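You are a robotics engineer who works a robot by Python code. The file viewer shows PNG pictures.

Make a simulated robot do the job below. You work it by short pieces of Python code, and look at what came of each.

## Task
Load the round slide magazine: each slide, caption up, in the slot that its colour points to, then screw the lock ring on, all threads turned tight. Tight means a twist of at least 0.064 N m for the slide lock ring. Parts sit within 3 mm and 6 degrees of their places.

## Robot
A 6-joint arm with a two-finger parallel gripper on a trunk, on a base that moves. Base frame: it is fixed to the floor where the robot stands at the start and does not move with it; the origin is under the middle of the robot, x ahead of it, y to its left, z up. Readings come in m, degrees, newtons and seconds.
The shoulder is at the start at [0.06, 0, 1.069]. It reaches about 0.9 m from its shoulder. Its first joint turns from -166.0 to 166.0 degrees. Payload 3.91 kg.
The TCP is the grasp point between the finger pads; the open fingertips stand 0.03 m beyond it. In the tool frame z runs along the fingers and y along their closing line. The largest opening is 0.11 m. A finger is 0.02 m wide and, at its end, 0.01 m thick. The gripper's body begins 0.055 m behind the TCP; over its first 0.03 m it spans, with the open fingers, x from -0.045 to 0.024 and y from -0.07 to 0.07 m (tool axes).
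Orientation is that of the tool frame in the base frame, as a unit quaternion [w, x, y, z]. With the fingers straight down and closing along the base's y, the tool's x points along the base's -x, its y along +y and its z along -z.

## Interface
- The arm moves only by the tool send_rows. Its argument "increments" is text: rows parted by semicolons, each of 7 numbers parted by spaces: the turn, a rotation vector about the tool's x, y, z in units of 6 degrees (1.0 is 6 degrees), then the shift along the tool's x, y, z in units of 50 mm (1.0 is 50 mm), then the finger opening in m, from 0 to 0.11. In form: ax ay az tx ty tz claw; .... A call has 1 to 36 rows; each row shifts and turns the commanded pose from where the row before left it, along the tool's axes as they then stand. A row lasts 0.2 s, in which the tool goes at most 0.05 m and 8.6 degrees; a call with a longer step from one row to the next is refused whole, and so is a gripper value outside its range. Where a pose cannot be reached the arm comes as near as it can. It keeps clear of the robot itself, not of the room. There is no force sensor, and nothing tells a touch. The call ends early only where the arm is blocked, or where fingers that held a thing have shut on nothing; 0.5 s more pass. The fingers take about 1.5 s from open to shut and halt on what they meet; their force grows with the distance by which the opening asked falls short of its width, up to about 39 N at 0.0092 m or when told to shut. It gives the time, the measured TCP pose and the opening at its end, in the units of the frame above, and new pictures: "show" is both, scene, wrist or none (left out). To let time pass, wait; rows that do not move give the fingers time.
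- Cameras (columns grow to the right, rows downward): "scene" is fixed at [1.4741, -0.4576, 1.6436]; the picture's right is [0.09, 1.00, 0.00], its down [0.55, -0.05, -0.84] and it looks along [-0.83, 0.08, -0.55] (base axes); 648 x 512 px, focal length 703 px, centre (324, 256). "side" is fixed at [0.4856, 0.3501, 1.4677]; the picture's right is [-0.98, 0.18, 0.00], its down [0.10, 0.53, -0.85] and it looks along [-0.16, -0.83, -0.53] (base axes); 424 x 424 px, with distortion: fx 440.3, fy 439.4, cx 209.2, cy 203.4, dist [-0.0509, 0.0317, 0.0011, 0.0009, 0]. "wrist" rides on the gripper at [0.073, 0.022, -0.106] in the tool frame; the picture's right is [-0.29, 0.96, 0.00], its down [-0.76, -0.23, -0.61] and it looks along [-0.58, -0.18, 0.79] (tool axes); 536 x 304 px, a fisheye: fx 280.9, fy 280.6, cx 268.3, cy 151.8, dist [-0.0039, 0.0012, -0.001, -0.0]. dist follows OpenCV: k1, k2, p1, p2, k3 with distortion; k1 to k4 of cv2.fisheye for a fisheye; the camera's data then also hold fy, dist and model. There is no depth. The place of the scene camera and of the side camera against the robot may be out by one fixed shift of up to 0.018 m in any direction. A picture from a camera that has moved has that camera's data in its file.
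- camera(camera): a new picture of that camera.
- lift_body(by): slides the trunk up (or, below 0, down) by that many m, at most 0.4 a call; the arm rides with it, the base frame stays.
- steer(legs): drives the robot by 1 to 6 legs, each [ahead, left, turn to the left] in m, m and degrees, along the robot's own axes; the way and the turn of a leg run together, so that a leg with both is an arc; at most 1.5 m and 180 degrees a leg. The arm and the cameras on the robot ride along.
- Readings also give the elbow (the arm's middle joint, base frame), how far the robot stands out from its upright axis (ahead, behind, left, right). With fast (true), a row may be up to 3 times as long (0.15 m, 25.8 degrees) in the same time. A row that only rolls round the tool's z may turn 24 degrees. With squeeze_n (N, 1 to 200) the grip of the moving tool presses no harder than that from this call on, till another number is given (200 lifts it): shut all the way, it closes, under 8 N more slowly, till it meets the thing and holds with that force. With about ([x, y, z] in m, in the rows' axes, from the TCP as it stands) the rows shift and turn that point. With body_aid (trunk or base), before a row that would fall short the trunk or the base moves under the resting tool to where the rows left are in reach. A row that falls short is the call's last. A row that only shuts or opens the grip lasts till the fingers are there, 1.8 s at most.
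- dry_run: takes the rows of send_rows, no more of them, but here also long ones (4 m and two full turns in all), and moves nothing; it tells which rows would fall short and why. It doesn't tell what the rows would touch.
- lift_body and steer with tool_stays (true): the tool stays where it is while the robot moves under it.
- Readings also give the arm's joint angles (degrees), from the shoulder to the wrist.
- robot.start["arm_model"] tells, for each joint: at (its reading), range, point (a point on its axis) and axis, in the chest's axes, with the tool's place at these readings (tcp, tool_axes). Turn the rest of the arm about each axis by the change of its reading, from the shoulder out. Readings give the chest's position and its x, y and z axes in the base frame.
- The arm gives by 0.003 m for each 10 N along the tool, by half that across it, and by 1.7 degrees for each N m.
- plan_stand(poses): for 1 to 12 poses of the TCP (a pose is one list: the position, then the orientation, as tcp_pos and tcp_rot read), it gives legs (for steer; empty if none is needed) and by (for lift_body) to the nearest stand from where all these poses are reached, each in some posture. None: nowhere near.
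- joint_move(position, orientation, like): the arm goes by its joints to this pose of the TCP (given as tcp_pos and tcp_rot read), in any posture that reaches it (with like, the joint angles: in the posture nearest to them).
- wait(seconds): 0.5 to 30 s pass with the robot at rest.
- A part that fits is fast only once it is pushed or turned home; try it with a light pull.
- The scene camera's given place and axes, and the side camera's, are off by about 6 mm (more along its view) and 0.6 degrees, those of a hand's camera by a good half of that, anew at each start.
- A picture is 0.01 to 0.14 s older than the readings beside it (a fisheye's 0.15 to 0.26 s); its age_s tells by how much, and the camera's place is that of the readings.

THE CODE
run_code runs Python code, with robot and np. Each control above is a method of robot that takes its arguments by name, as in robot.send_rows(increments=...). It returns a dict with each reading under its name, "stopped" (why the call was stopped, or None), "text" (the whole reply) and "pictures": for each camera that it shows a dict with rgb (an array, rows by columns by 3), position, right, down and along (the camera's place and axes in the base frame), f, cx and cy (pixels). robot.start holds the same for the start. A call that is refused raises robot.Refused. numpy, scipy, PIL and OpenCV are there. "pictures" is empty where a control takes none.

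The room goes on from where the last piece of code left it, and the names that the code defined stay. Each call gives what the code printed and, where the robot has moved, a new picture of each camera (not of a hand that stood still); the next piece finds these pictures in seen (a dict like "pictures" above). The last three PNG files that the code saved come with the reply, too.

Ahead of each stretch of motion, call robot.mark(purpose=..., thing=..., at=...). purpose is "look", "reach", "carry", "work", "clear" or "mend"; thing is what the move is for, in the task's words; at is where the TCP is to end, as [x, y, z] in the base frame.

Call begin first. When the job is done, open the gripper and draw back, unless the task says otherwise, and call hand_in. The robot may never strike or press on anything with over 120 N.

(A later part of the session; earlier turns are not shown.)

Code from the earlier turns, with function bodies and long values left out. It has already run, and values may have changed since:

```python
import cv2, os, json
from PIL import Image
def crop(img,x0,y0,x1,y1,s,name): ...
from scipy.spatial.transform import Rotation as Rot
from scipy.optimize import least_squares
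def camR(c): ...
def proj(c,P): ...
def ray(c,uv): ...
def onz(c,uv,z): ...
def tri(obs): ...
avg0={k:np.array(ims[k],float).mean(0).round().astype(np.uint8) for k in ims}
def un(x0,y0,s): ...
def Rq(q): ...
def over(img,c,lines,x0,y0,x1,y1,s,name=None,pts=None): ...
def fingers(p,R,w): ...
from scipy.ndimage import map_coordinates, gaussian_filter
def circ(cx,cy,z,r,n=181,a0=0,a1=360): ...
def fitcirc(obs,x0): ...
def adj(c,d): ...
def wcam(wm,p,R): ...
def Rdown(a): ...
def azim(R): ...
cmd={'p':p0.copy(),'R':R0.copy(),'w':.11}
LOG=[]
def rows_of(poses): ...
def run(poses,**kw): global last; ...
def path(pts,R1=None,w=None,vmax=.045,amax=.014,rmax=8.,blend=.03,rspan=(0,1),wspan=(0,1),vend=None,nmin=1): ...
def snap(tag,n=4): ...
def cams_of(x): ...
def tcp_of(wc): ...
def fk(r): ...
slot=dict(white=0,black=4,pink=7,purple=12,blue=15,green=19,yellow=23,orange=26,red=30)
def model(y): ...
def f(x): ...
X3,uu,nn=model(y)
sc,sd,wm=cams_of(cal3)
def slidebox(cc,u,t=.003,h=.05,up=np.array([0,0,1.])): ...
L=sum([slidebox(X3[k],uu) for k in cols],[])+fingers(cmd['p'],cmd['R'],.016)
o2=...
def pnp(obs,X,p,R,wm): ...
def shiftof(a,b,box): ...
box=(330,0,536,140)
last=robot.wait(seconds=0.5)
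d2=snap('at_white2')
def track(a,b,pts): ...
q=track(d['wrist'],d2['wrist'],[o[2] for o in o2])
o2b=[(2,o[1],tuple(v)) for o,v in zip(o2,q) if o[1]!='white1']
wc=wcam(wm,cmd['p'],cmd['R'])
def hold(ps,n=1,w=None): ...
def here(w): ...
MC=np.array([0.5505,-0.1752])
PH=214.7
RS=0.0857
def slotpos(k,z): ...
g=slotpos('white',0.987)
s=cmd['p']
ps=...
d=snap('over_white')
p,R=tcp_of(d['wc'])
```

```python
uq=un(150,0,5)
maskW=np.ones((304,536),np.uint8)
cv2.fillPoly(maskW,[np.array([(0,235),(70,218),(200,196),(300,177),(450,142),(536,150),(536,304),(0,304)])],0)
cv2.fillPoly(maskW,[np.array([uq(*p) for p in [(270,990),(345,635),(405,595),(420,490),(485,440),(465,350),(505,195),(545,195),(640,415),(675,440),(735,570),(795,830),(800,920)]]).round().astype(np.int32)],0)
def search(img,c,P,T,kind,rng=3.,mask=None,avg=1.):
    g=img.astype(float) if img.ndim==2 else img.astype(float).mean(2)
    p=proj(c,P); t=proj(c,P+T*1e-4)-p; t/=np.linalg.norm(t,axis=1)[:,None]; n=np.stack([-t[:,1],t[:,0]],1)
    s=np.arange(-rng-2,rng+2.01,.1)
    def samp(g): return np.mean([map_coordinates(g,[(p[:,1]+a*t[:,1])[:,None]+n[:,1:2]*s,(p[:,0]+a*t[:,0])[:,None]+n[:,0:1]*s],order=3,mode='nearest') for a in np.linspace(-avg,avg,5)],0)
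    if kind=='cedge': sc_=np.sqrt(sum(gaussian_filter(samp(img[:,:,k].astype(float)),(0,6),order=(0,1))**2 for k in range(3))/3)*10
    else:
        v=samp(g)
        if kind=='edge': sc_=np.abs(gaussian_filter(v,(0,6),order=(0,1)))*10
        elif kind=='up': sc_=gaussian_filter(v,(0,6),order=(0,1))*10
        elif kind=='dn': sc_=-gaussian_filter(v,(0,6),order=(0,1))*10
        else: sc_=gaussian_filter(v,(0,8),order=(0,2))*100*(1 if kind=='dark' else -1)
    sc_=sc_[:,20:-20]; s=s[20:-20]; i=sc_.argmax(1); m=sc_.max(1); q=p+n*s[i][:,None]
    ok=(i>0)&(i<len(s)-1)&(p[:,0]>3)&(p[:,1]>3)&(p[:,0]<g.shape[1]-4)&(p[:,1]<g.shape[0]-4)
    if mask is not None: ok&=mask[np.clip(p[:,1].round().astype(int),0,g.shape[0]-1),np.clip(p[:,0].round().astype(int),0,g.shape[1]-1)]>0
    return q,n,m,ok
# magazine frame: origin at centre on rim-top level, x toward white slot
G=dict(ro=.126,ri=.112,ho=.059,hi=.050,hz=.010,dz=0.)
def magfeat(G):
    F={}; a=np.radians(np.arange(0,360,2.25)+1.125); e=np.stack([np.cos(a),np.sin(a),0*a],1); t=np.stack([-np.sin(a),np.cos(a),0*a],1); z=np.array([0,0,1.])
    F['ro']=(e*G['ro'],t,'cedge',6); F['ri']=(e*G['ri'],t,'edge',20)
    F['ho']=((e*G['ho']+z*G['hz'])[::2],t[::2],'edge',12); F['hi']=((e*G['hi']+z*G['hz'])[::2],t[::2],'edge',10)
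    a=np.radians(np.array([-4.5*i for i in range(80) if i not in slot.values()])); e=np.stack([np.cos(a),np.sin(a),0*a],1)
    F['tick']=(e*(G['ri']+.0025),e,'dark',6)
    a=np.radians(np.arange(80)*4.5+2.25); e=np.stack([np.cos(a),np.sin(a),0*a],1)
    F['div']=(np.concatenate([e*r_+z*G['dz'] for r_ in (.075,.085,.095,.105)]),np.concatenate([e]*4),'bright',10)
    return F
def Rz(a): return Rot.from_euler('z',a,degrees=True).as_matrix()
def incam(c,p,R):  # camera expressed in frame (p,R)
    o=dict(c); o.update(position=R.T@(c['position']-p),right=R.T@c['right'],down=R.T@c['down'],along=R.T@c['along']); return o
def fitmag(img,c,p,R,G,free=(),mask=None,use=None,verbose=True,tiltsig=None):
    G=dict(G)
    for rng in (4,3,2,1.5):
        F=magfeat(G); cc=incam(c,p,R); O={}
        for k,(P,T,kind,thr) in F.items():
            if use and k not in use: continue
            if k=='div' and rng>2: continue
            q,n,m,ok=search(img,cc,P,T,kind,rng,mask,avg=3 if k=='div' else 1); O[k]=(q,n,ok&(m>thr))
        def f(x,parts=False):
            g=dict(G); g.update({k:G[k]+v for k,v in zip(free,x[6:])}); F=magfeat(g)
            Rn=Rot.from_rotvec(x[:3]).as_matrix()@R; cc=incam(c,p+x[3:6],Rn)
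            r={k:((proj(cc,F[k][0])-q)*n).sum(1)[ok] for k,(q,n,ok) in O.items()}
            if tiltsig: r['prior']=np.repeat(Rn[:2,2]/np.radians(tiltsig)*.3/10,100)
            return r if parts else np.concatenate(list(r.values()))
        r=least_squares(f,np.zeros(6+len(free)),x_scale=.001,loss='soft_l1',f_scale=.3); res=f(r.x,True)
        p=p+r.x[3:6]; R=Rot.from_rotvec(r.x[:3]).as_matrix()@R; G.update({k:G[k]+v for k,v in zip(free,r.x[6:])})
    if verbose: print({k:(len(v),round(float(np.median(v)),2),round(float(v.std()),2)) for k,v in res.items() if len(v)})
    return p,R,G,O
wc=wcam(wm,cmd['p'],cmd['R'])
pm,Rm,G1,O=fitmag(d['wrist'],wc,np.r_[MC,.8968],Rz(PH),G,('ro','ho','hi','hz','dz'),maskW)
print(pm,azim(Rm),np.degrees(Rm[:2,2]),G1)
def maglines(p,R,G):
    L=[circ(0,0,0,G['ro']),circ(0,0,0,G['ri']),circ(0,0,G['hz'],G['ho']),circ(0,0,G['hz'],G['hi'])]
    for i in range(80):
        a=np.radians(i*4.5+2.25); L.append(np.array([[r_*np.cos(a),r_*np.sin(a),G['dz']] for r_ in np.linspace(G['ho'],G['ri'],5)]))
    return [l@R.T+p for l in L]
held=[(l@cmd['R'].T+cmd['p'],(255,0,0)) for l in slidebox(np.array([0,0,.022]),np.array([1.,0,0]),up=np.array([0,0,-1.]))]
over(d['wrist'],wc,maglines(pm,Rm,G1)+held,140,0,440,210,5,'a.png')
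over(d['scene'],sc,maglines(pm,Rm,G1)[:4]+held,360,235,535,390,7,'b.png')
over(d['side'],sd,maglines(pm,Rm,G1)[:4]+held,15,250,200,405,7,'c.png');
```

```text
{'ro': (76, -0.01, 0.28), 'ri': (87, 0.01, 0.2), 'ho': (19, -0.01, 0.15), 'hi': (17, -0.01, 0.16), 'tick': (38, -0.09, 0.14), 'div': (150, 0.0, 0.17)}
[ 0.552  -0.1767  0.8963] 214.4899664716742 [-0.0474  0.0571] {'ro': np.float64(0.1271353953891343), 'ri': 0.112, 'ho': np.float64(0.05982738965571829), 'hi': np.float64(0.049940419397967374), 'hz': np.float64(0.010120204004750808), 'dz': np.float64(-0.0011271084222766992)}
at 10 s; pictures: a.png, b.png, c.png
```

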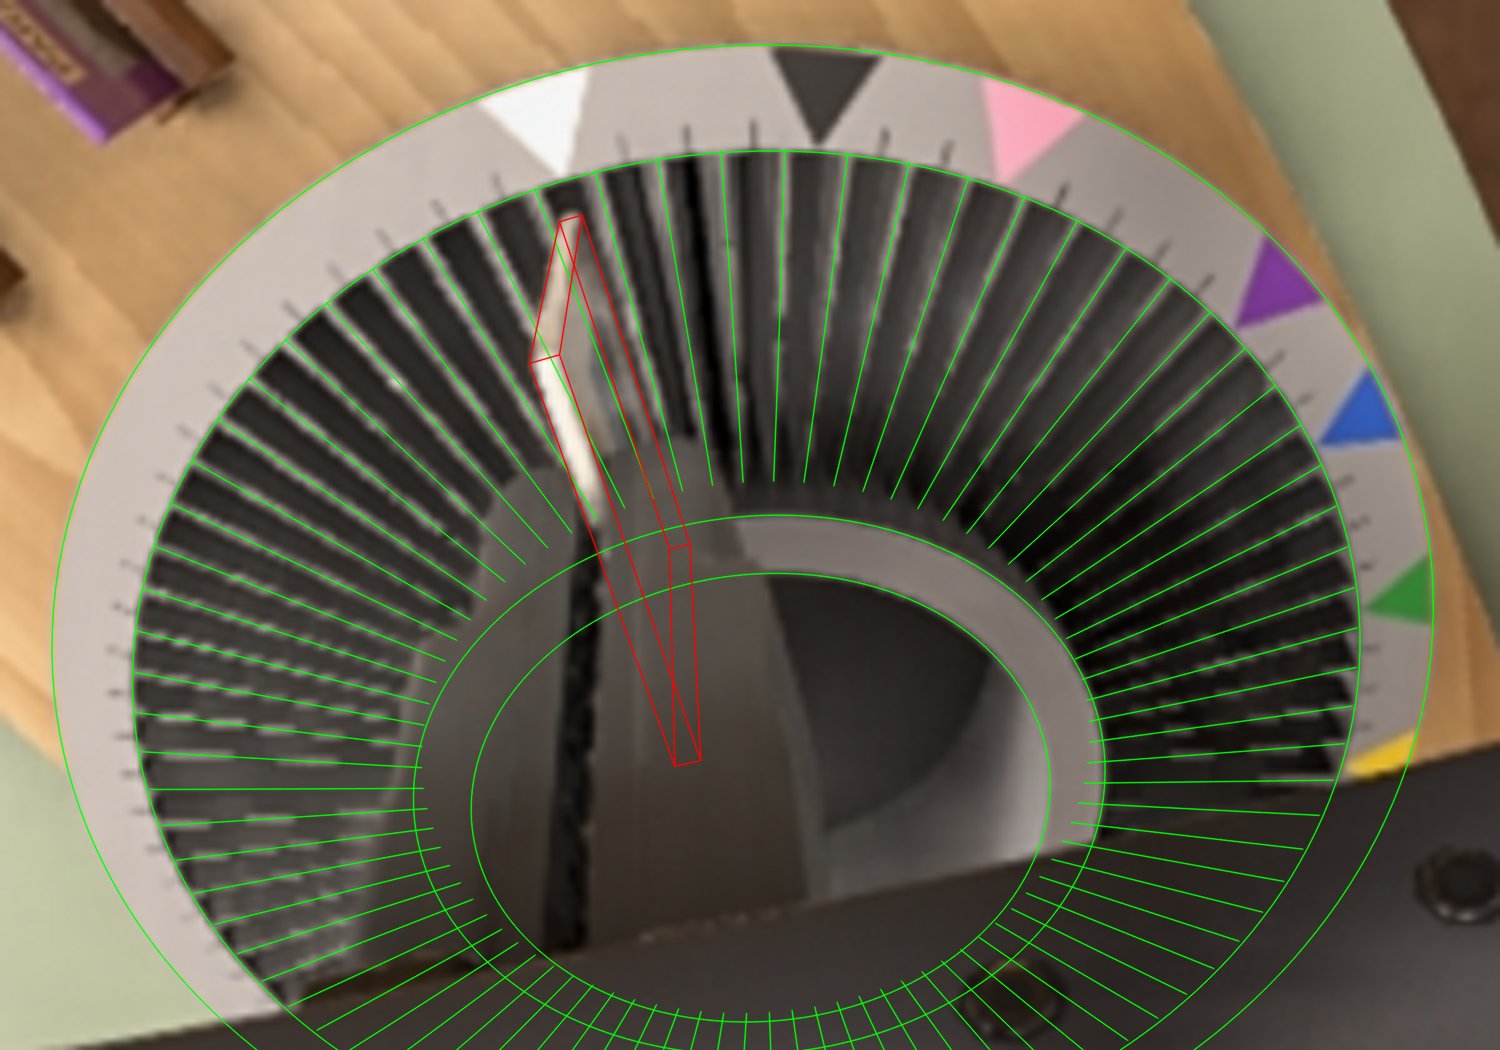

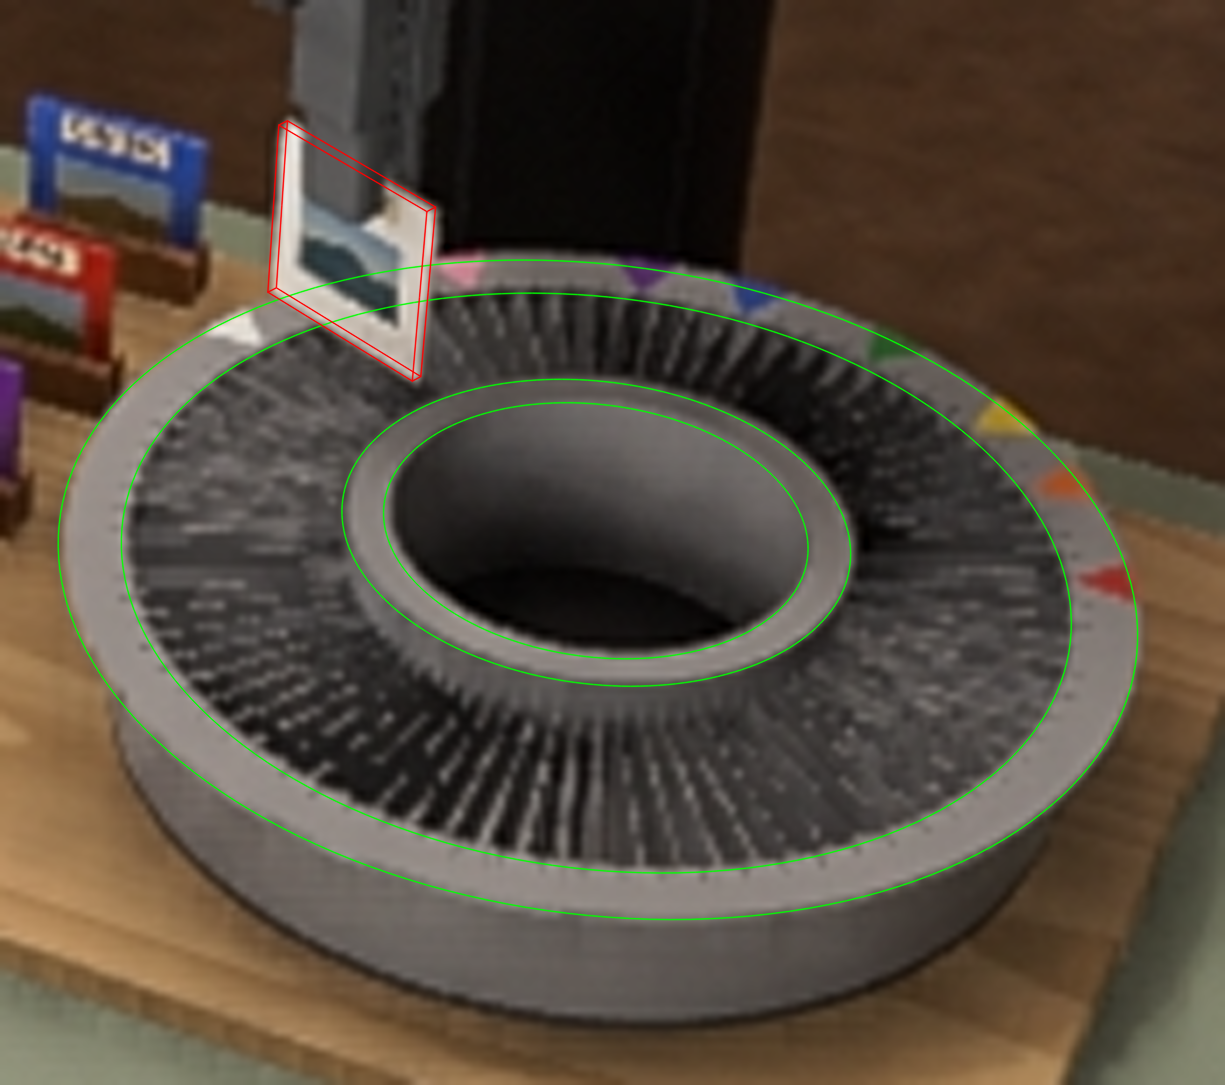

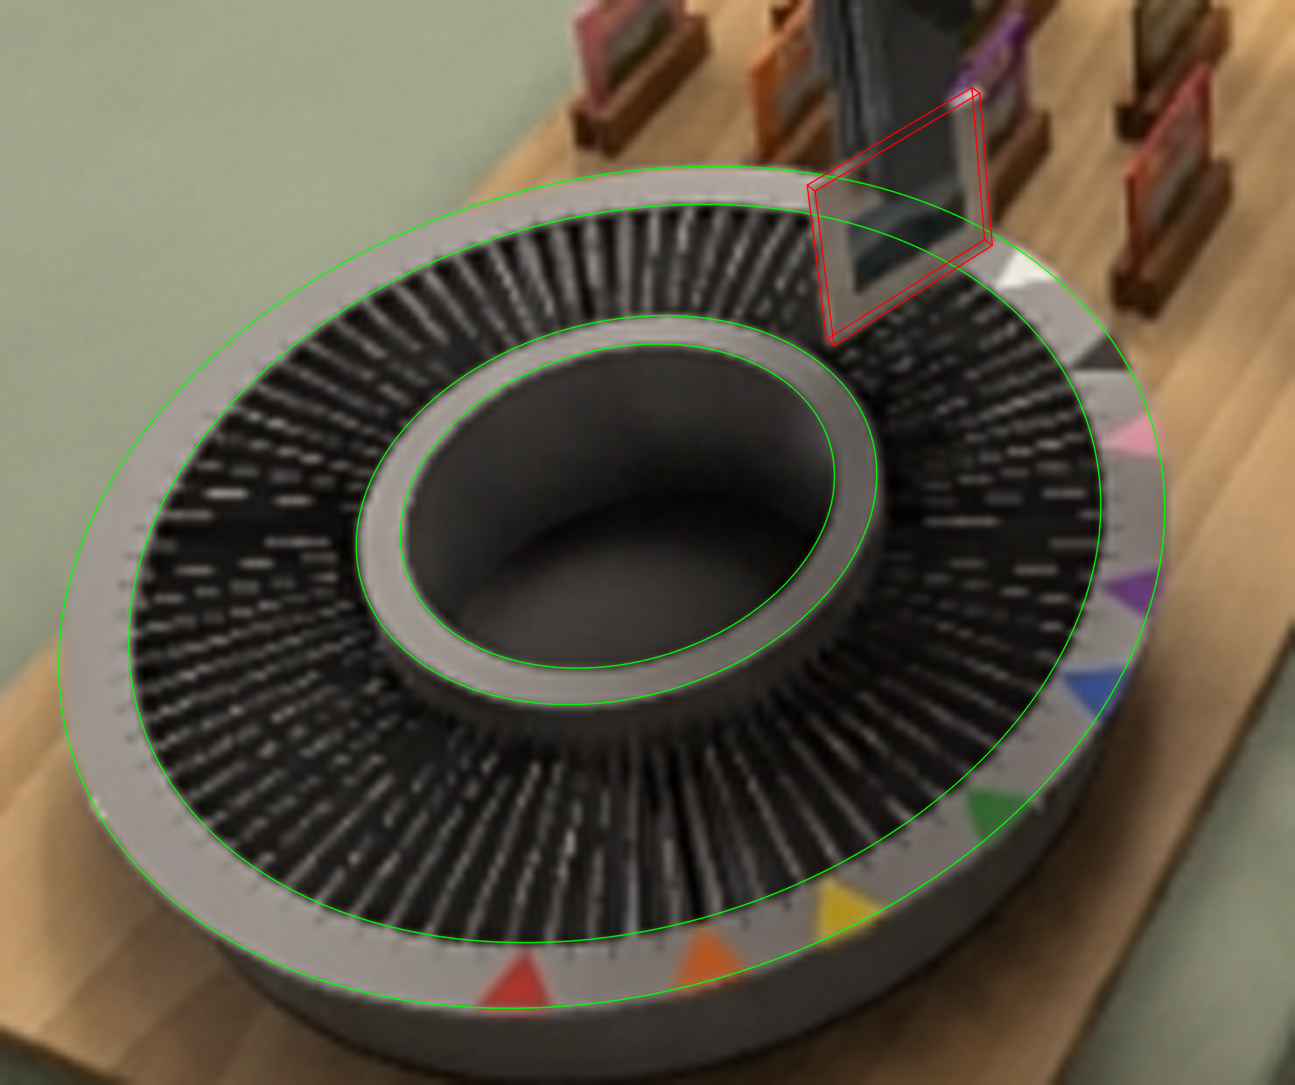

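```python
fx={}
for nm,c_,img in (('scene',sc,avg0['scene']),('side',sd,avg0['side'])):
    p_,R_,g_,O_=fitmag(img,c_,np.r_[MC,.8968],Rz(214.5),G1,('ro','ho','hi'),None,tiltsig=.15)
    print(nm,p_,azim(R_),np.degrees(R_[:2,2]),{k:round(float(v),4) for k,v in g_.items()}); fx[nm]=incam(c_,p_,R_)
    p_,R_,g_,O_=fitmag(img,c_,np.r_[MC,.8968],Rz(214.5),G1,(),None,tiltsig=.15)
    print(nm,p_,azim(R_),np.degrees(R_[:2,2])); fx[nm]=incam(c_,p_,R_)
crop(d['wrist'],225,15,290,115,12,'a.png')
crop(d['scene'],390,245,432,297,20,'b.png')
crop(d['side'],122,255,165,305,20,'c.png')
```

```text
{'ro': (157, -0.0, 0.38), 'ri': (156, 0.0, 0.19), 'ho': (80, 0.0, 0.14), 'hi': (75, 0.0, 0.15), 'tick': (52, 0.0, 0.32), 'div': (170, 0.0, 0.3), 'prior': (200, 0.04, 0.02)}
scene [ 0.5449 -0.1737  0.892 ] 214.82085254875665 [0.2789 0.0851] {'ro': 0.1281, 'ri': 0.112, 'ho': 0.0601, 'hi': 0.0497, 'hz': 0.0101, 'dz': -0.0011}
{'ro': (156, -0.21, 0.37), 'ri': (157, 0.19, 0.19), 'ho': (80, -0.0, 0.13), 'hi': (75, 0.2, 0.14), 'tick': (51, -0.01, 0.31), 'div': (172, -0.0, 0.3), 'prior': (200, 0.03, 0.02)}
scene [ 0.5483 -0.1748  0.8948] 214.8261689727263 [0.248  0.0871]
{'ro': (127, 0.0, 0.2), 'ri': (160, -0.0, 0.12), 'ho': (80, -0.0, 0.09), 'hi': (80, -0.0, 0.09), 'tick': (58, 0.0, 0.23), 'div': (292, 0.0, 0.13), 'prior': (200, 0.02, 0.01)}
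side [ 0.5512 -0.176   0.8963] 214.73891545368002 [0.0259 0.1708] {'ro': 0.1275, 'ri': 0.112, 'ho': 0.06, 'hi': 0.0498, 'hz': 0.0101, 'dz': -0.0011}
{'ro': (127, -0.1, 0.2), 'ri': (160, 0.1, 0.12), 'ho': (80, -0.0, 0.1), 'hi': (80, 0.1, 0.1), 'tick': (54, 0.0, 0.21), 'div': (293, 0.0, 0.13), 'prior': (200, 0.02, 0.01)}
side [ 0.5511 -0.1753  0.8971] 214.7328422257358 [0.0483 0.1703]
at 10 s; pictures: a.png, b.png, c.png
```

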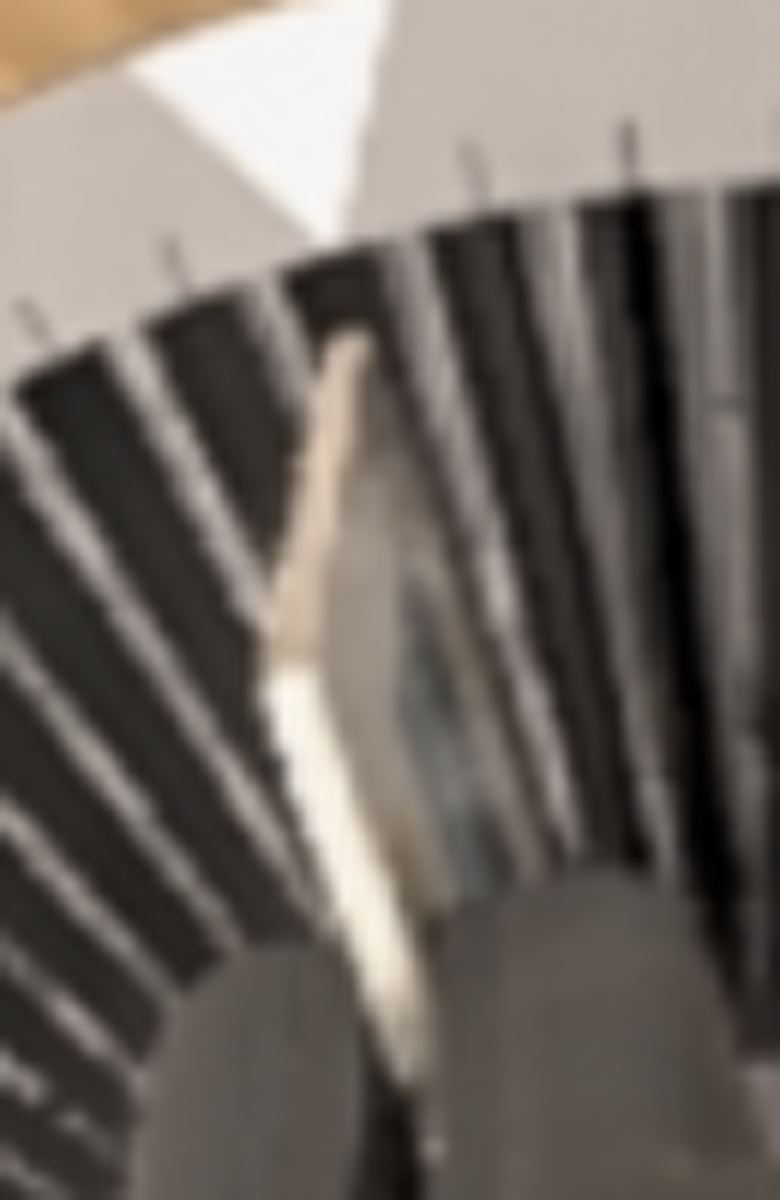

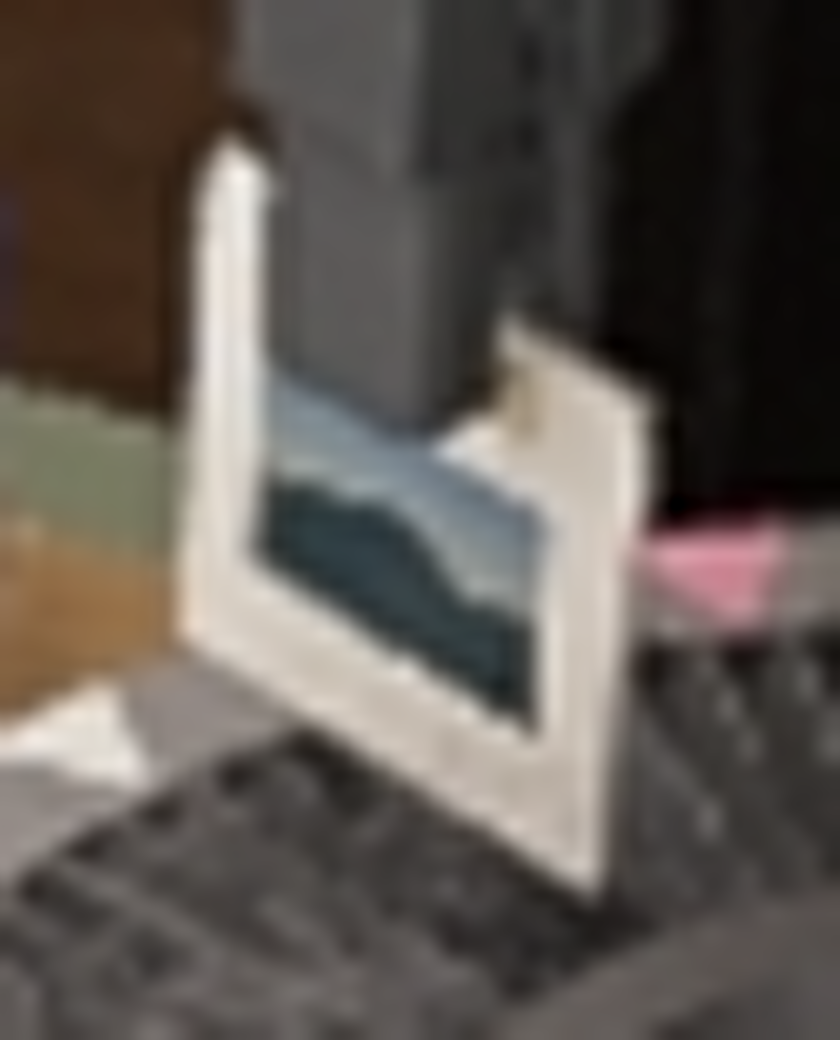

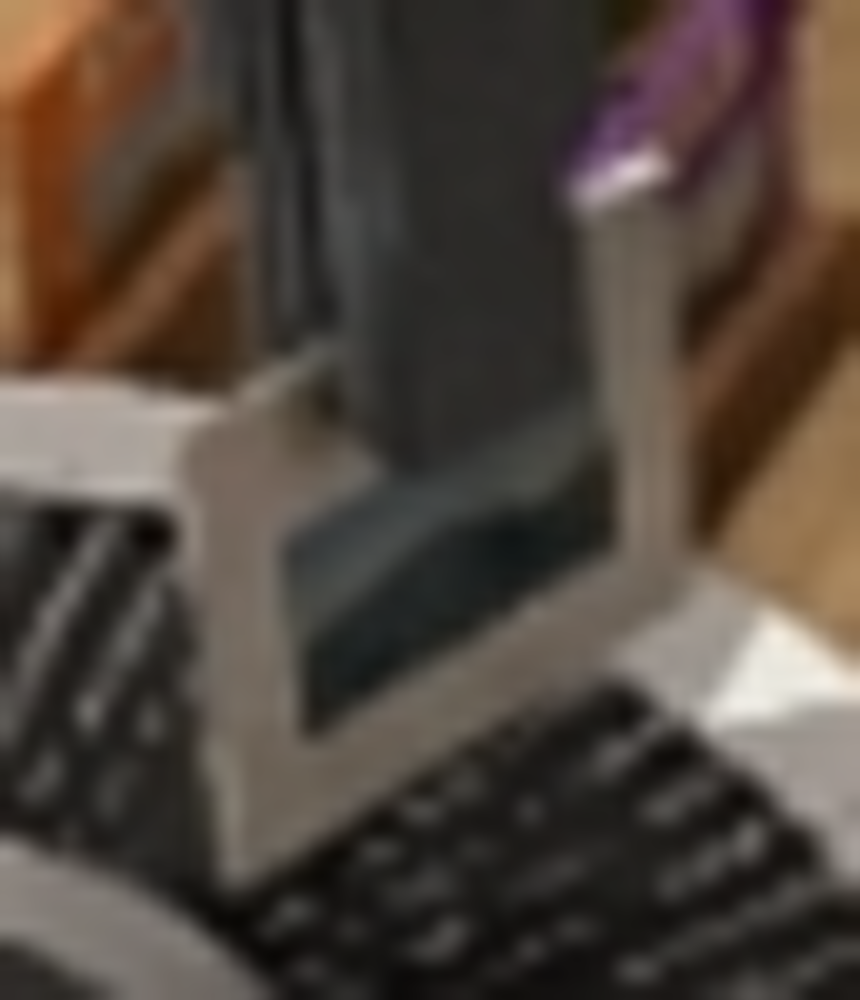

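```python
G=dict(ro=.1272,ri=.112,ho=.0599,hi=.0499,hz=.0101,dz=-.001)
def seg(a,b,n,lo=.1,hi=.9):
    a=np.array(a,float);b=np.array(b,float); s=np.linspace(lo,hi,n)[:,None]; return a+(b-a)*s,np.tile((b-a)/np.linalg.norm(b-a),(n,1))
def slfeat(w,h,t):
    w/=2;t/=2
    return {'wrist':dict(tl=seg([w,-t,0],[.005,-t,0],10),tr=seg([w,t,0],[.005,t,0],10),nl=seg([w,-t,0],[w,-t,h],10),nr=seg([w,t,0],[w,t,h],10),br=seg([w,t,h],[-.005,t,h],12),tn=seg([w,-t,0],[w,t,0],4,.4,.6),bn=seg([w,-t,h],[w,t,h],4,.4,.6)),
     'scene':dict(l=seg([w,-t,0],[w,-t,h],10),b=seg([w,-t,h],[-w,-t,h],10),r=seg([-w,t,0],[-w,t,h],10),t=seg([-w,t,0],[-.01,t,0],4,.2,.8)),
     'side':dict(l=seg([-w,-t,0],[-w,-t,h],8,.25),b=seg([w,t,h],[-w,t,h],8,.25),r=seg([w,t,0],[w,t,h],6,.4))}
def fitslide(d,cams,p,R,size,freesize=False,rs=1.,verbose=True):
    x=np.zeros(9); size=np.array(size)
    def T(x): return p+R@x[3:6],R@Rot.from_rotvec(x[:3]).as_matrix()
    for rng in (2,1.5,1.2):
        F=slfeat(*(size+x[6:])); O={}
        for c in cams:
            for k,(P,Tn) in F[c].items():
                q,n,m,ok=search(d[c],incam(cams[c],*T(x)),P,Tn,'cedge',rng*(2 if k in('tn','bn') else 1),avg=.5 if k in('tn','bn') else 1); O[c,k]=(q,n,ok&(m>3))
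        def f(x,parts=False):
            F=slfeat(*(size+x[6:]))
            r={k:((proj(incam(cams[k[0]],*T(x)),F[k[0]][k[1]][0])-q)*n).sum(1)[ok] for k,(q,n,ok) in O.items()}
            return r if parts else np.concatenate(list(r.values())+[np.repeat(np.r_[x[:3]/np.radians(rs),x[3:6]/.003,x[6:]/(.001 if freesize else 1e-6)]*.1,25)])
        x=least_squares(f,x,x_scale=.001,loss='soft_l1',f_scale=.3).x
    if verbose: print({k[0][:2]+k[1]:(len(v),round(float(v.mean()),2)) for k,v in f(x,True).items() if len(v)})
    return (*T(x),size+x[6:])
pm,Rm,_,O=fitmag(d['wrist'],wc,pm,Rm,G,(),maskW)
camsM=dict(wrist=incam(wc,pm,Rm),**fx)
pt,Rt=Rm.T@(cmd['p']-pm),Rm.T@cmd['R']
def report(ps_,Rs,k):
    Q=Rz(4.5*slot[k])
    for nm,q in dict(botout=[.025,0,.05],botin=[-.025,0,.05],topout=[.025,0,0],topin=[-.025,0,0]).items(): print('  ',nm,(Q@(ps_+Rs@q)*1e3).round(2))
report(pt+Rt@[0,0,.022],Rt,'white')
for fs in (False,True):
    ps_,Rs,sz=fitslide(d,camsM,pt+Rt@[0,0,.022],Rt,[.05,.05,.003],fs)
    print(sz,'in tool',Rt.T@(ps_-pt)*1e3,np.degrees(Rot.from_matrix(Rt.T@Rs).as_rotvec())); report(ps_,Rs,'white')
```

```text
{'ro': (76, -0.01, 0.29), 'ri': (87, -0.01, 0.19), 'ho': (19, 0.09, 0.13), 'hi': (17, -0.01, 0.18), 'tick': (37, -0.09, 0.16), 'div': (150, 0.0, 0.17)}
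   botout [111.12  -1.65  18.82]
   botin [61.12 -1.84 18.82]
   topout [111.12  -1.58  68.82]
   topin [61.12 -1.77 68.82]
{'wrtl': (10, 0.76), 'wrtr': (9, -0.52), 'wrnl': (9, 0.04), 'wrnr': (7, 0.89), 'wrbr': (12, 0.38), 'wrtn': (4, -0.1), 'wrbn': (4, -0.04), 'scl': (10, 0.06), 'scb': (10, -0.03), 'scr': (10, -0.41), 'sct': (4, -0.32), 'sil': (8, -0.56), 'sib': (4, -0.66), 'sir': (6, -0.38)}
[0.05  0.05  0.003] in tool [-0.2585 -0.5589 24.2051] [-1.4579  0.4841  0.0218]
   botout [111.29  -2.37  16.84]
   botin [61.29 -2.55 16.42]
   topout [110.86  -1.03  66.82]
   topin [60.86 -1.2  66.4 ]
{'wrtl': (10, 0.02), 'wrtr': (10, -0.02), 'wrnl': (10, 0.03), 'wrnr': (10, 0.03), 'wrbr': (11, 0.08), 'wrtn': (4, -0.01), 'wrbn': (4, 0.1), 'scl': (10, 0.11), 'scb': (10, -0.03), 'scr': (10, -0.14), 'sct': (4, -0.03), 'sil': (8, -0.19), 'sib': (8, -0.13), 'sir': (5, -0.1)}
[0.0506 0.0502 0.0023] in tool [-0.2371 -0.5356 23.1858] [-0.1641  0.2211  0.7492]
   botout [111.07  -1.59  17.73]
   botin [61.08 -1.12 17.53]
   topout [110.88  -1.37  67.73]
   topin [60.88 -0.91 67.53]
at 10 s; pictures: none, as the robot has not moved
```

```python
SZ=np.array([.0503,.0502,.0023])
g=cmd['p']+Rm@np.array([-.0001,.00145,-.005])
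run(hold([((cmd['p']+g)/2,cmd['R'],0.),(g,cmd['R'],0.)],2)); d=snap('over_white2')
wc=wcam(wm,cmd['p'],cmd['R'])
pm,Rm,_,O=fitmag(d['wrist'],wc,pm,Rm,G,(),maskW); print(pm,azim(Rm),np.degrees(Rm[:2,2]))
camsM=dict(wrist=incam(wc,pm,Rm),**fx)
pt,Rt=Rm.T@(cmd['p']-pm),Rm.T@cmd['R']
for fs in (False,True):
    ps_,Rs,sz=fitslide(d,camsM,pt+Rt@[0,-.0003,.023],Rt,SZ,fs)
    print(sz,'in tool',Rt.T@(ps_-pt)*1e3,np.degrees(Rot.from_matrix(Rt.T@Rs).as_rotvec())); report(ps_,Rs,'white')
crop(d['wrist'],215,0,300,115,10,'a.png')
```

```text
t 10.9 stopped None pos [0.4795, -0.2237, 0.9839] err mm [-1.4498  1.4319  1.8979] rot err [ 0.08  0.14 -0.15] w 0.0014 [28.1, 37.2, 0.0, 81.8, -0.1, 61.0, -62.6] [0.002, -0.0005, 1.0683]
{'ro': (76, 0.0, 0.29), 'ri': (86, -0.08, 0.23), 'ho': (20, 0.05, 0.36), 'hi': (15, 0.0, 0.24), 'tick': (38, -0.05, 0.16), 'div': (138, 0.0, 0.18)}
[ 0.5511 -0.1749  0.8968] 215.0031503729982 [-0.0878  0.0739]
{'wrtl': (10, -0.08), 'wrtr': (10, -0.11), 'wrnl': (10, -0.05), 'wrnr': (10, -0.03), 'wrbr': (12, 0.02), 'wrtn': (4, 0.11), 'wrbn': (4, 0.2), 'scl': (10, 0.08), 'scb': (10, -0.01), 'scr': (10, 0.04), 'sct': (4, -0.32), 'sil': (8, -0.34), 'sib': (8, 0.13), 'sir': (6, -0.0)}
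[0.0503 0.0502 0.0023] in tool [ 0.1703 -0.3187 22.5689] [-0.1339  0.0885  0.4698]
   botout [111.46   0.78  12.69]
   botin [61.47  1.46 12.59]
   topout [111.36   1.    62.69]
   topin [61.37  1.67 62.59]
{'wrtl': (10, -0.07), 'wrtr': (10, -0.08), 'wrnl': (10, -0.05), 'wrnr': (10, -0.03), 'wrbr': (12, 0.01), 'wrtn': (4, 0.08), 'wrbn': (4, 0.07), 'scl': (10, 0.09), 'scb': (10, 0.02), 'scr': (10, -0.09), 'sct': (4, -0.12), 'sil': (8, -0.15), 'sib': (8, 0.13), 'sir': (6, -0.05)}
[0.0507 0.0508 0.0023] in tool [ 0.116  -0.2718 22.0809] [-0.0508 -0.0331  0.5663]
   botout [111.3    0.77  13.13]
   botin [61.31  1.53 13.13]
   topout [111.31   0.91  63.13]
   topin [61.31  1.67 63.13]
at 11 s; pictures: scene, wrist, side, a.png
```

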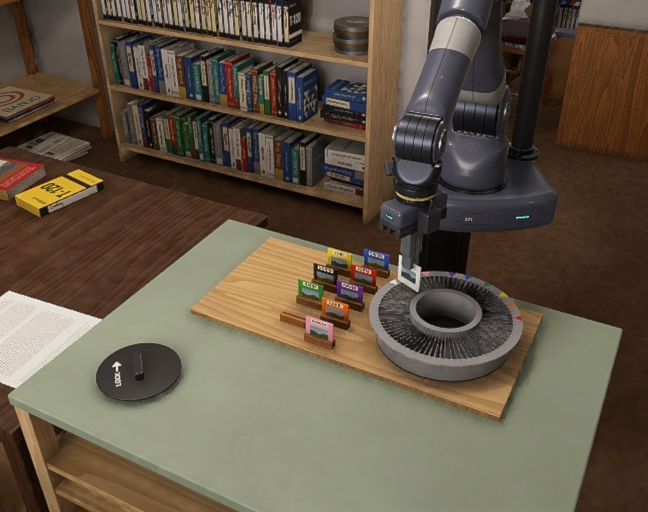

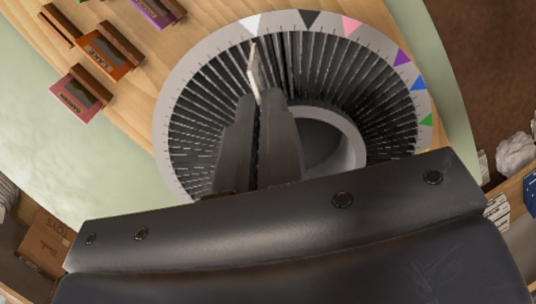

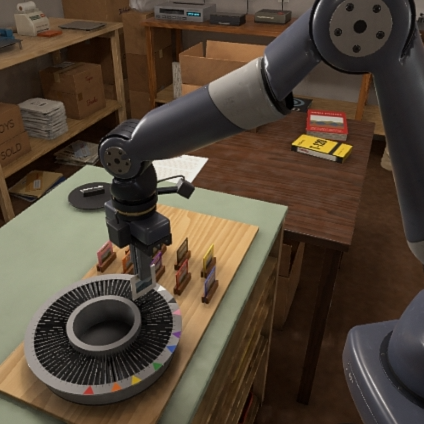

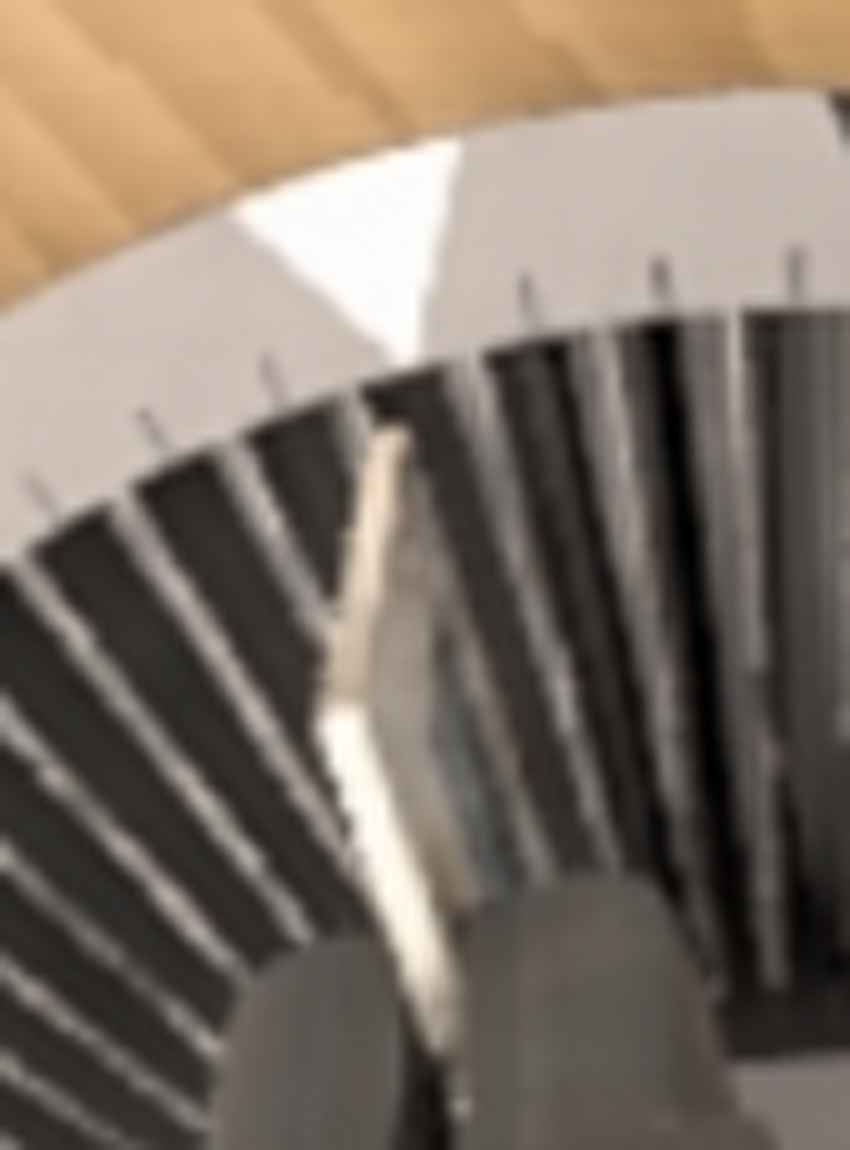

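```python
def locate(d,k,size=None,verbose=True,guess=None):
    wc=wcam(wm,d['cp'],d['cR'])
    pm_,Rm_,_,O=fitmag(d['wrist'],wc,np.array([.5513,-.1755,.8966]) if guess is None else guess,Rz(214.75),G,(),maskW,verbose=verbose)
    pt,Rt=Rm_.T@(d['cp']-pm_),Rm_.T@d['cR']
    Q=Rz(4.5*slot[k]); 
    print(d['tag'],'mag',pm_,round(azim(Rm_),2),np.degrees(Rm_[:2,2]).round(2),'| tcp in slot frame',(Q@pt*1e3).round(2),'yaw',round((azim(Q@Rt)+180)%360-180,2))
    return pm_,Rm_,pt,Rt,incam(wc,pm_,Rm_)
last=robot.wait(seconds=0.5); print(last['tcp_pos'],last['joint angles'],(fk(last)[0]-cmd['p'])*1e3); d3=snap('over_white3')
for dd in LOG[-3:]:
    pm,Rm,pt,Rt,cw=locate(dd,'white')
    p,R=tcp_of(dd['wc']); print('  cam reading',(p-dd['cp'])*1e3,azim(R),azim(dd['R']))
    ps_,Rs,sz=fitslide(dd,fx,pt+Rt@[0,-.0003,.023],Rt,SZ,False,verbose=False); report(ps_,Rs,'white')
```

```text
[0.4795, -0.2236, 0.984] [28.1, 37.2, 0.0, 81.9, -0.1, 61.0, -62.6] [-0.1538  1.0898 -0.4489]
{'ro': (76, -0.01, 0.29), 'ri': (87, -0.01, 0.19), 'ho': (19, 0.09, 0.14), 'hi': (17, -0.0, 0.17), 'tick': (37, -0.1, 0.16), 'div': (150, 0.0, 0.17)}
over_white mag [ 0.552  -0.1767  0.8962] 214.49 [-0.05  0.07] | tcp in slot frame [86.12 -1.64 90.81] yaw 0.21
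  cam reading [-1.3492  1.6347 -1.8478] 214.4275704085306 214.5509349098179
   botout [110.82  -1.28  17.92]
   botin [60.82 -0.64 17.84]
   topout [110.73  -1.36  67.92]
   topin [60.74 -0.72 67.84]
{'ro': (76, 0.0, 0.28), 'ri': (86, -0.1, 0.23), 'ho': (20, 0.05, 0.36), 'hi': (15, -0.0, 0.25), 'tick': (38, -0.05, 0.16), 'div': (138, -0.0, 0.18)}
over_white2 mag [ 0.5511 -0.1749  0.8968] 215.0 [-0.09  0.08] | tcp in slot frame [86.18  1.06 85.21] yaw -0.3
  cam reading [-0.8049  0.4348 -1.324 ] 214.49670409259517 214.5509349098179
   botout [111.07   0.82  12.59]
   botin [61.07  1.6  12.86]
   topout [111.33   0.78  62.59]
   topin [61.33  1.56 62.85]
{'ro': (77, 0.01, 0.33), 'ri': (87, -0.09, 0.25), 'ho': (20, -0.0, 0.2), 'hi': (15, -0.01, 0.24), 'tick': (38, -0.02, 0.15), 'div': (139, -0.0, 0.18)}
over_white3 mag [ 0.5512 -0.175   0.8966] 215.0 [-0.07  0.07] | tcp in slot frame [86.27  0.98 85.42] yaw -0.3
  cam reading [-0.8058  0.5344 -1.2247] 214.49886861461712 214.5509349098179
   botout [111.05   0.74  12.76]
   botin [61.05  1.5  13.11]
   topout [111.4    0.73  62.76]
   topin [61.4   1.49 63.11]
at 11 s; pictures: scene, wrist, side
```

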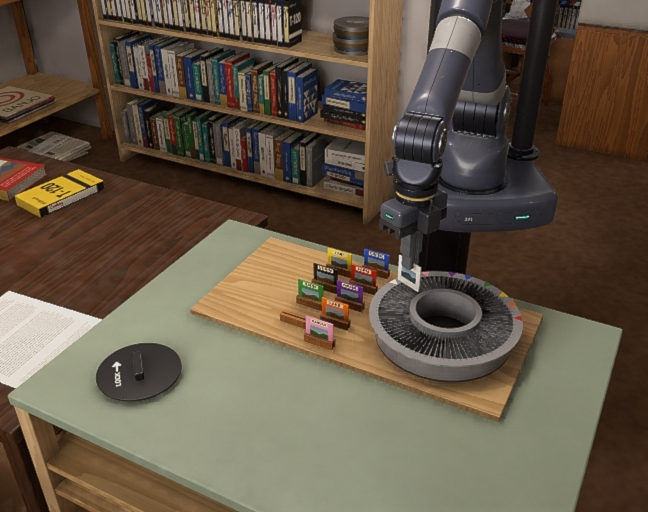

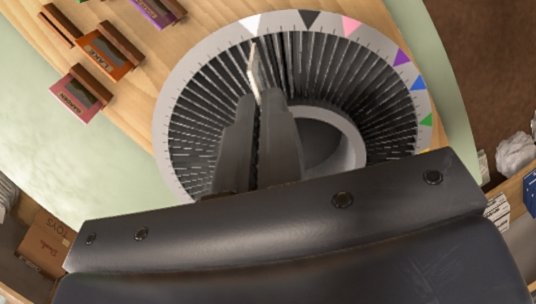

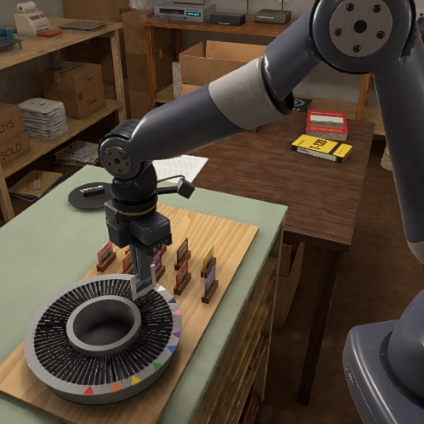

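```python
def lin(g,R1,n,w=None):
    rv=Rot.from_matrix(cmd['R'].T@R1).as_rotvec()
    return [(cmd['p']+(g-cmd['p'])*i/n,cmd['R']@Rot.from_rotvec(rv*i/n).as_matrix(),cmd['w'] if w is None else w) for i in range(1,n+1)]
def sink(dxy,dyaw,dzs,fr):
    out=[];z=0
    for dz,f_ in zip(dzs,list(fr)+[1]*len(dzs)):
        z+=dz; out.append((cmd['p']+np.r_[np.array(dxy[:2])*f_,-z],Rz(dyaw*f_)@cmd['R'],cmd['w']))
    return out
def measure(d,k,fixed=True,verbose=False):
    pm,Rm,pt,Rt,cw=locate(d,k,verbose=verbose)
    ps_,Rs,sz=fitslide(d,dict(wrist=cw,**(fx if fixed else {})),pt+Rt@[0,-.0003,.0227],Rt@Rz(.5),SZ,False,verbose=verbose)
    print('  in tool',Rt.T@(ps_-pt)*1e3,np.degrees(Rot.from_matrix(Rt.T@Rs).as_rotvec())); report(ps_,Rs,k)
    return ps_,Rs
run(hold(sink(Rm@[-.0002,-.00115,0],.75,[.004,.005,.0025],[.7]),2)); d=snap('mouth_white')
measure(d,'white',verbose=True)
crop(d['wrist'],215,0,300,115,10,'a.png')
```

```text
t 12.5 stopped None pos [0.4783, -0.2236, 0.9722] err mm [-2.1539  0.4752  1.6979] rot err [-0.07  0.22 -0.07] w 0.0014 [28.0, 38.1, 0.0, 82.5, -0.1, 59.5, -63.3] [0.002, -0.0005, 1.0683]
{'ro': (76, 0.05, 0.31), 'ri': (78, -0.1, 0.22), 'ho': (17, 0.1, 0.15), 'hi': (15, -0.1, 0.21), 'tick': (35, -0.01, 0.19), 'div': (134, 0.0, 0.16)}
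mouth_white mag [ 0.5509 -0.1748  0.896 ] 214.9 [-0.15  0.1 ] | tcp in slot frame [85.89  0.36 74.58] yaw 0.55
{'wrtl': (10, -0.0), 'wrtr': (10, -0.11), 'wrnl': (10, -0.18), 'wrnr': (10, 0.07), 'wrbr': (12, -0.01), 'wrtn': (4, 0.09), 'wrbn': (4, 1.85), 'scl': (9, 0.18), 'scb': (10, -0.02), 'scr': (10, 0.14), 'sct': (4, -0.2), 'sil': (8, -0.33), 'sib': (8, -0.1), 'sir': (6, -0.03)}
  in tool [ 0.1427 -0.2806 22.351 ] [-0.177   0.3537  0.5455]
   botout [111.43   0.28   2.42]
   botin [61.43  0.27  2.05]
   topout [111.06   0.58  52.42]
   topin [61.06  0.57 52.05]
at 13 s; pictures: scene, wrist, side, a.png
```

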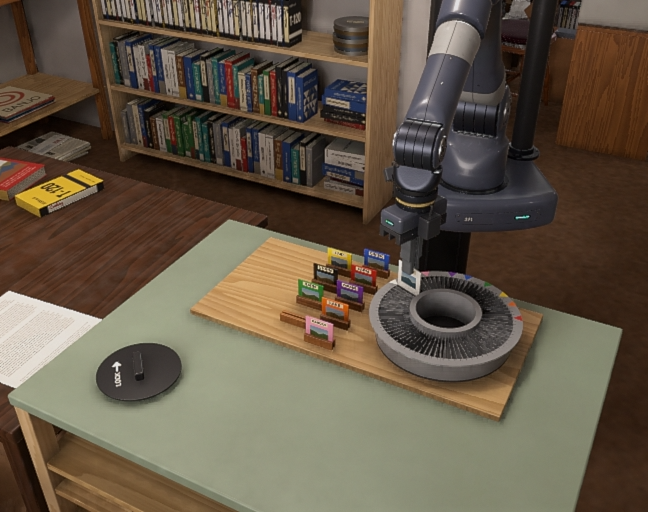

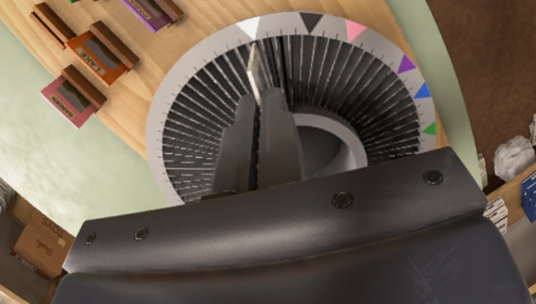

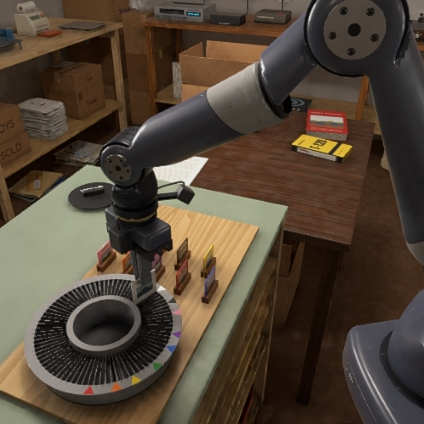

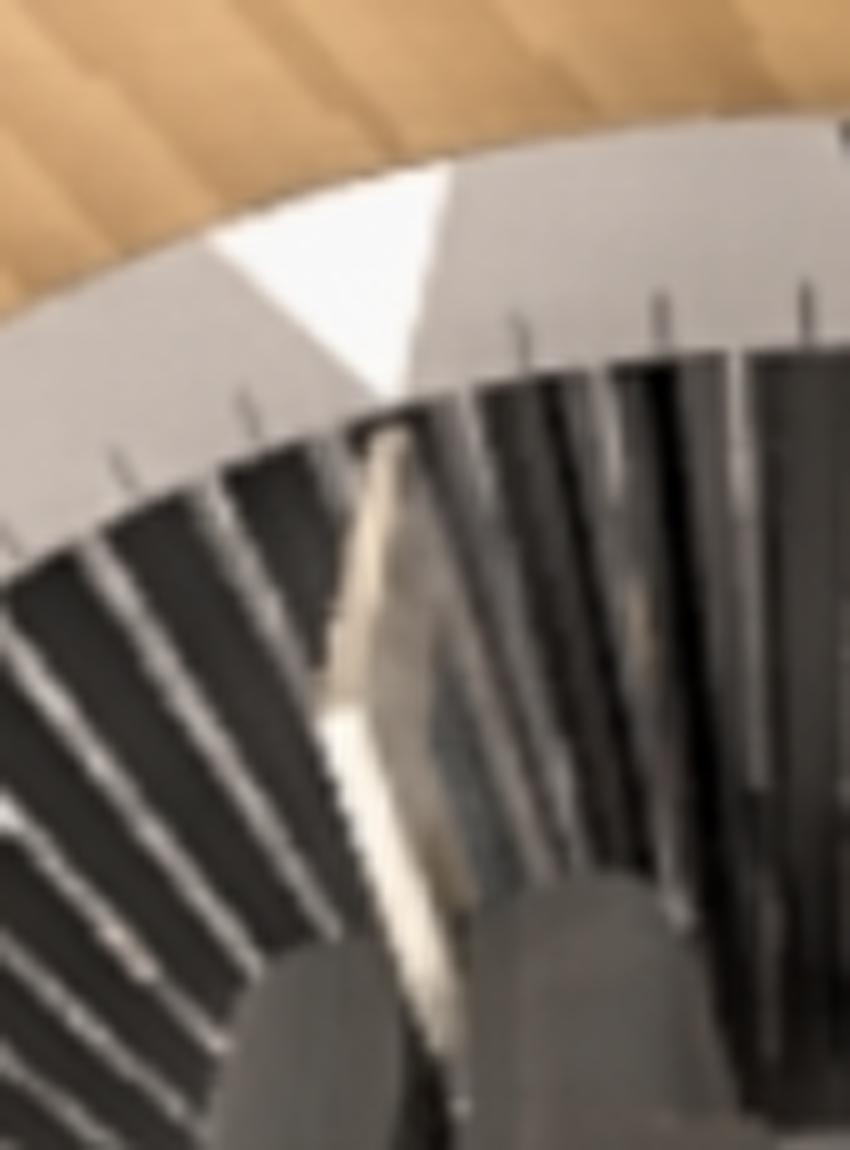

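```python
dprev=d
run(hold(sink(Rm@[-.0001,-.0003,0],0,[.003,.004,.007],[1]),1)); d=snap('in_white')
locate(d,'white'); 
print(track(dprev['wrist'],d['wrist'],[(249,71)])-[249,71])
im=np.hstack([cv2.resize(x['wrist'][0:125,215:300],None,fx=8,fy=8,interpolation=cv2.INTER_CUBIC) for x in (dprev,d)]); Image.fromarray(im).save('a.png')
crop(d['side'],110,250,190,330,10,'b.png')
```

```text
t 13.6 stopped None pos [0.48, -0.2241, 0.9571] err mm [-0.3638 -0.3279  0.5979] rot err [ 0.    0.36 -0.17] w 0.0014 [27.9, 39.5, 0.0, 83.2, -0.1, 57.5, -63.2] [0.002, -0.0005, 1.0683]
{'ro': (71, 0.09, 0.3), 'ri': (75, -0.1, 0.18), 'ho': (13, 0.19, 0.23), 'hi': (11, -0.0, 0.1), 'tick': (33, 0.0, 0.18), 'div': (130, 0.0, 0.16)}
in_white mag [ 0.5505 -0.1749  0.8967] 214.94 [-0.16  0.15] | tcp in slot frame [85.48  0.14 59.89] yaw 0.51
[[ 0.0405 -0.0886]]
at 14 s; pictures: scene, wrist, side, a.png, b.png
```

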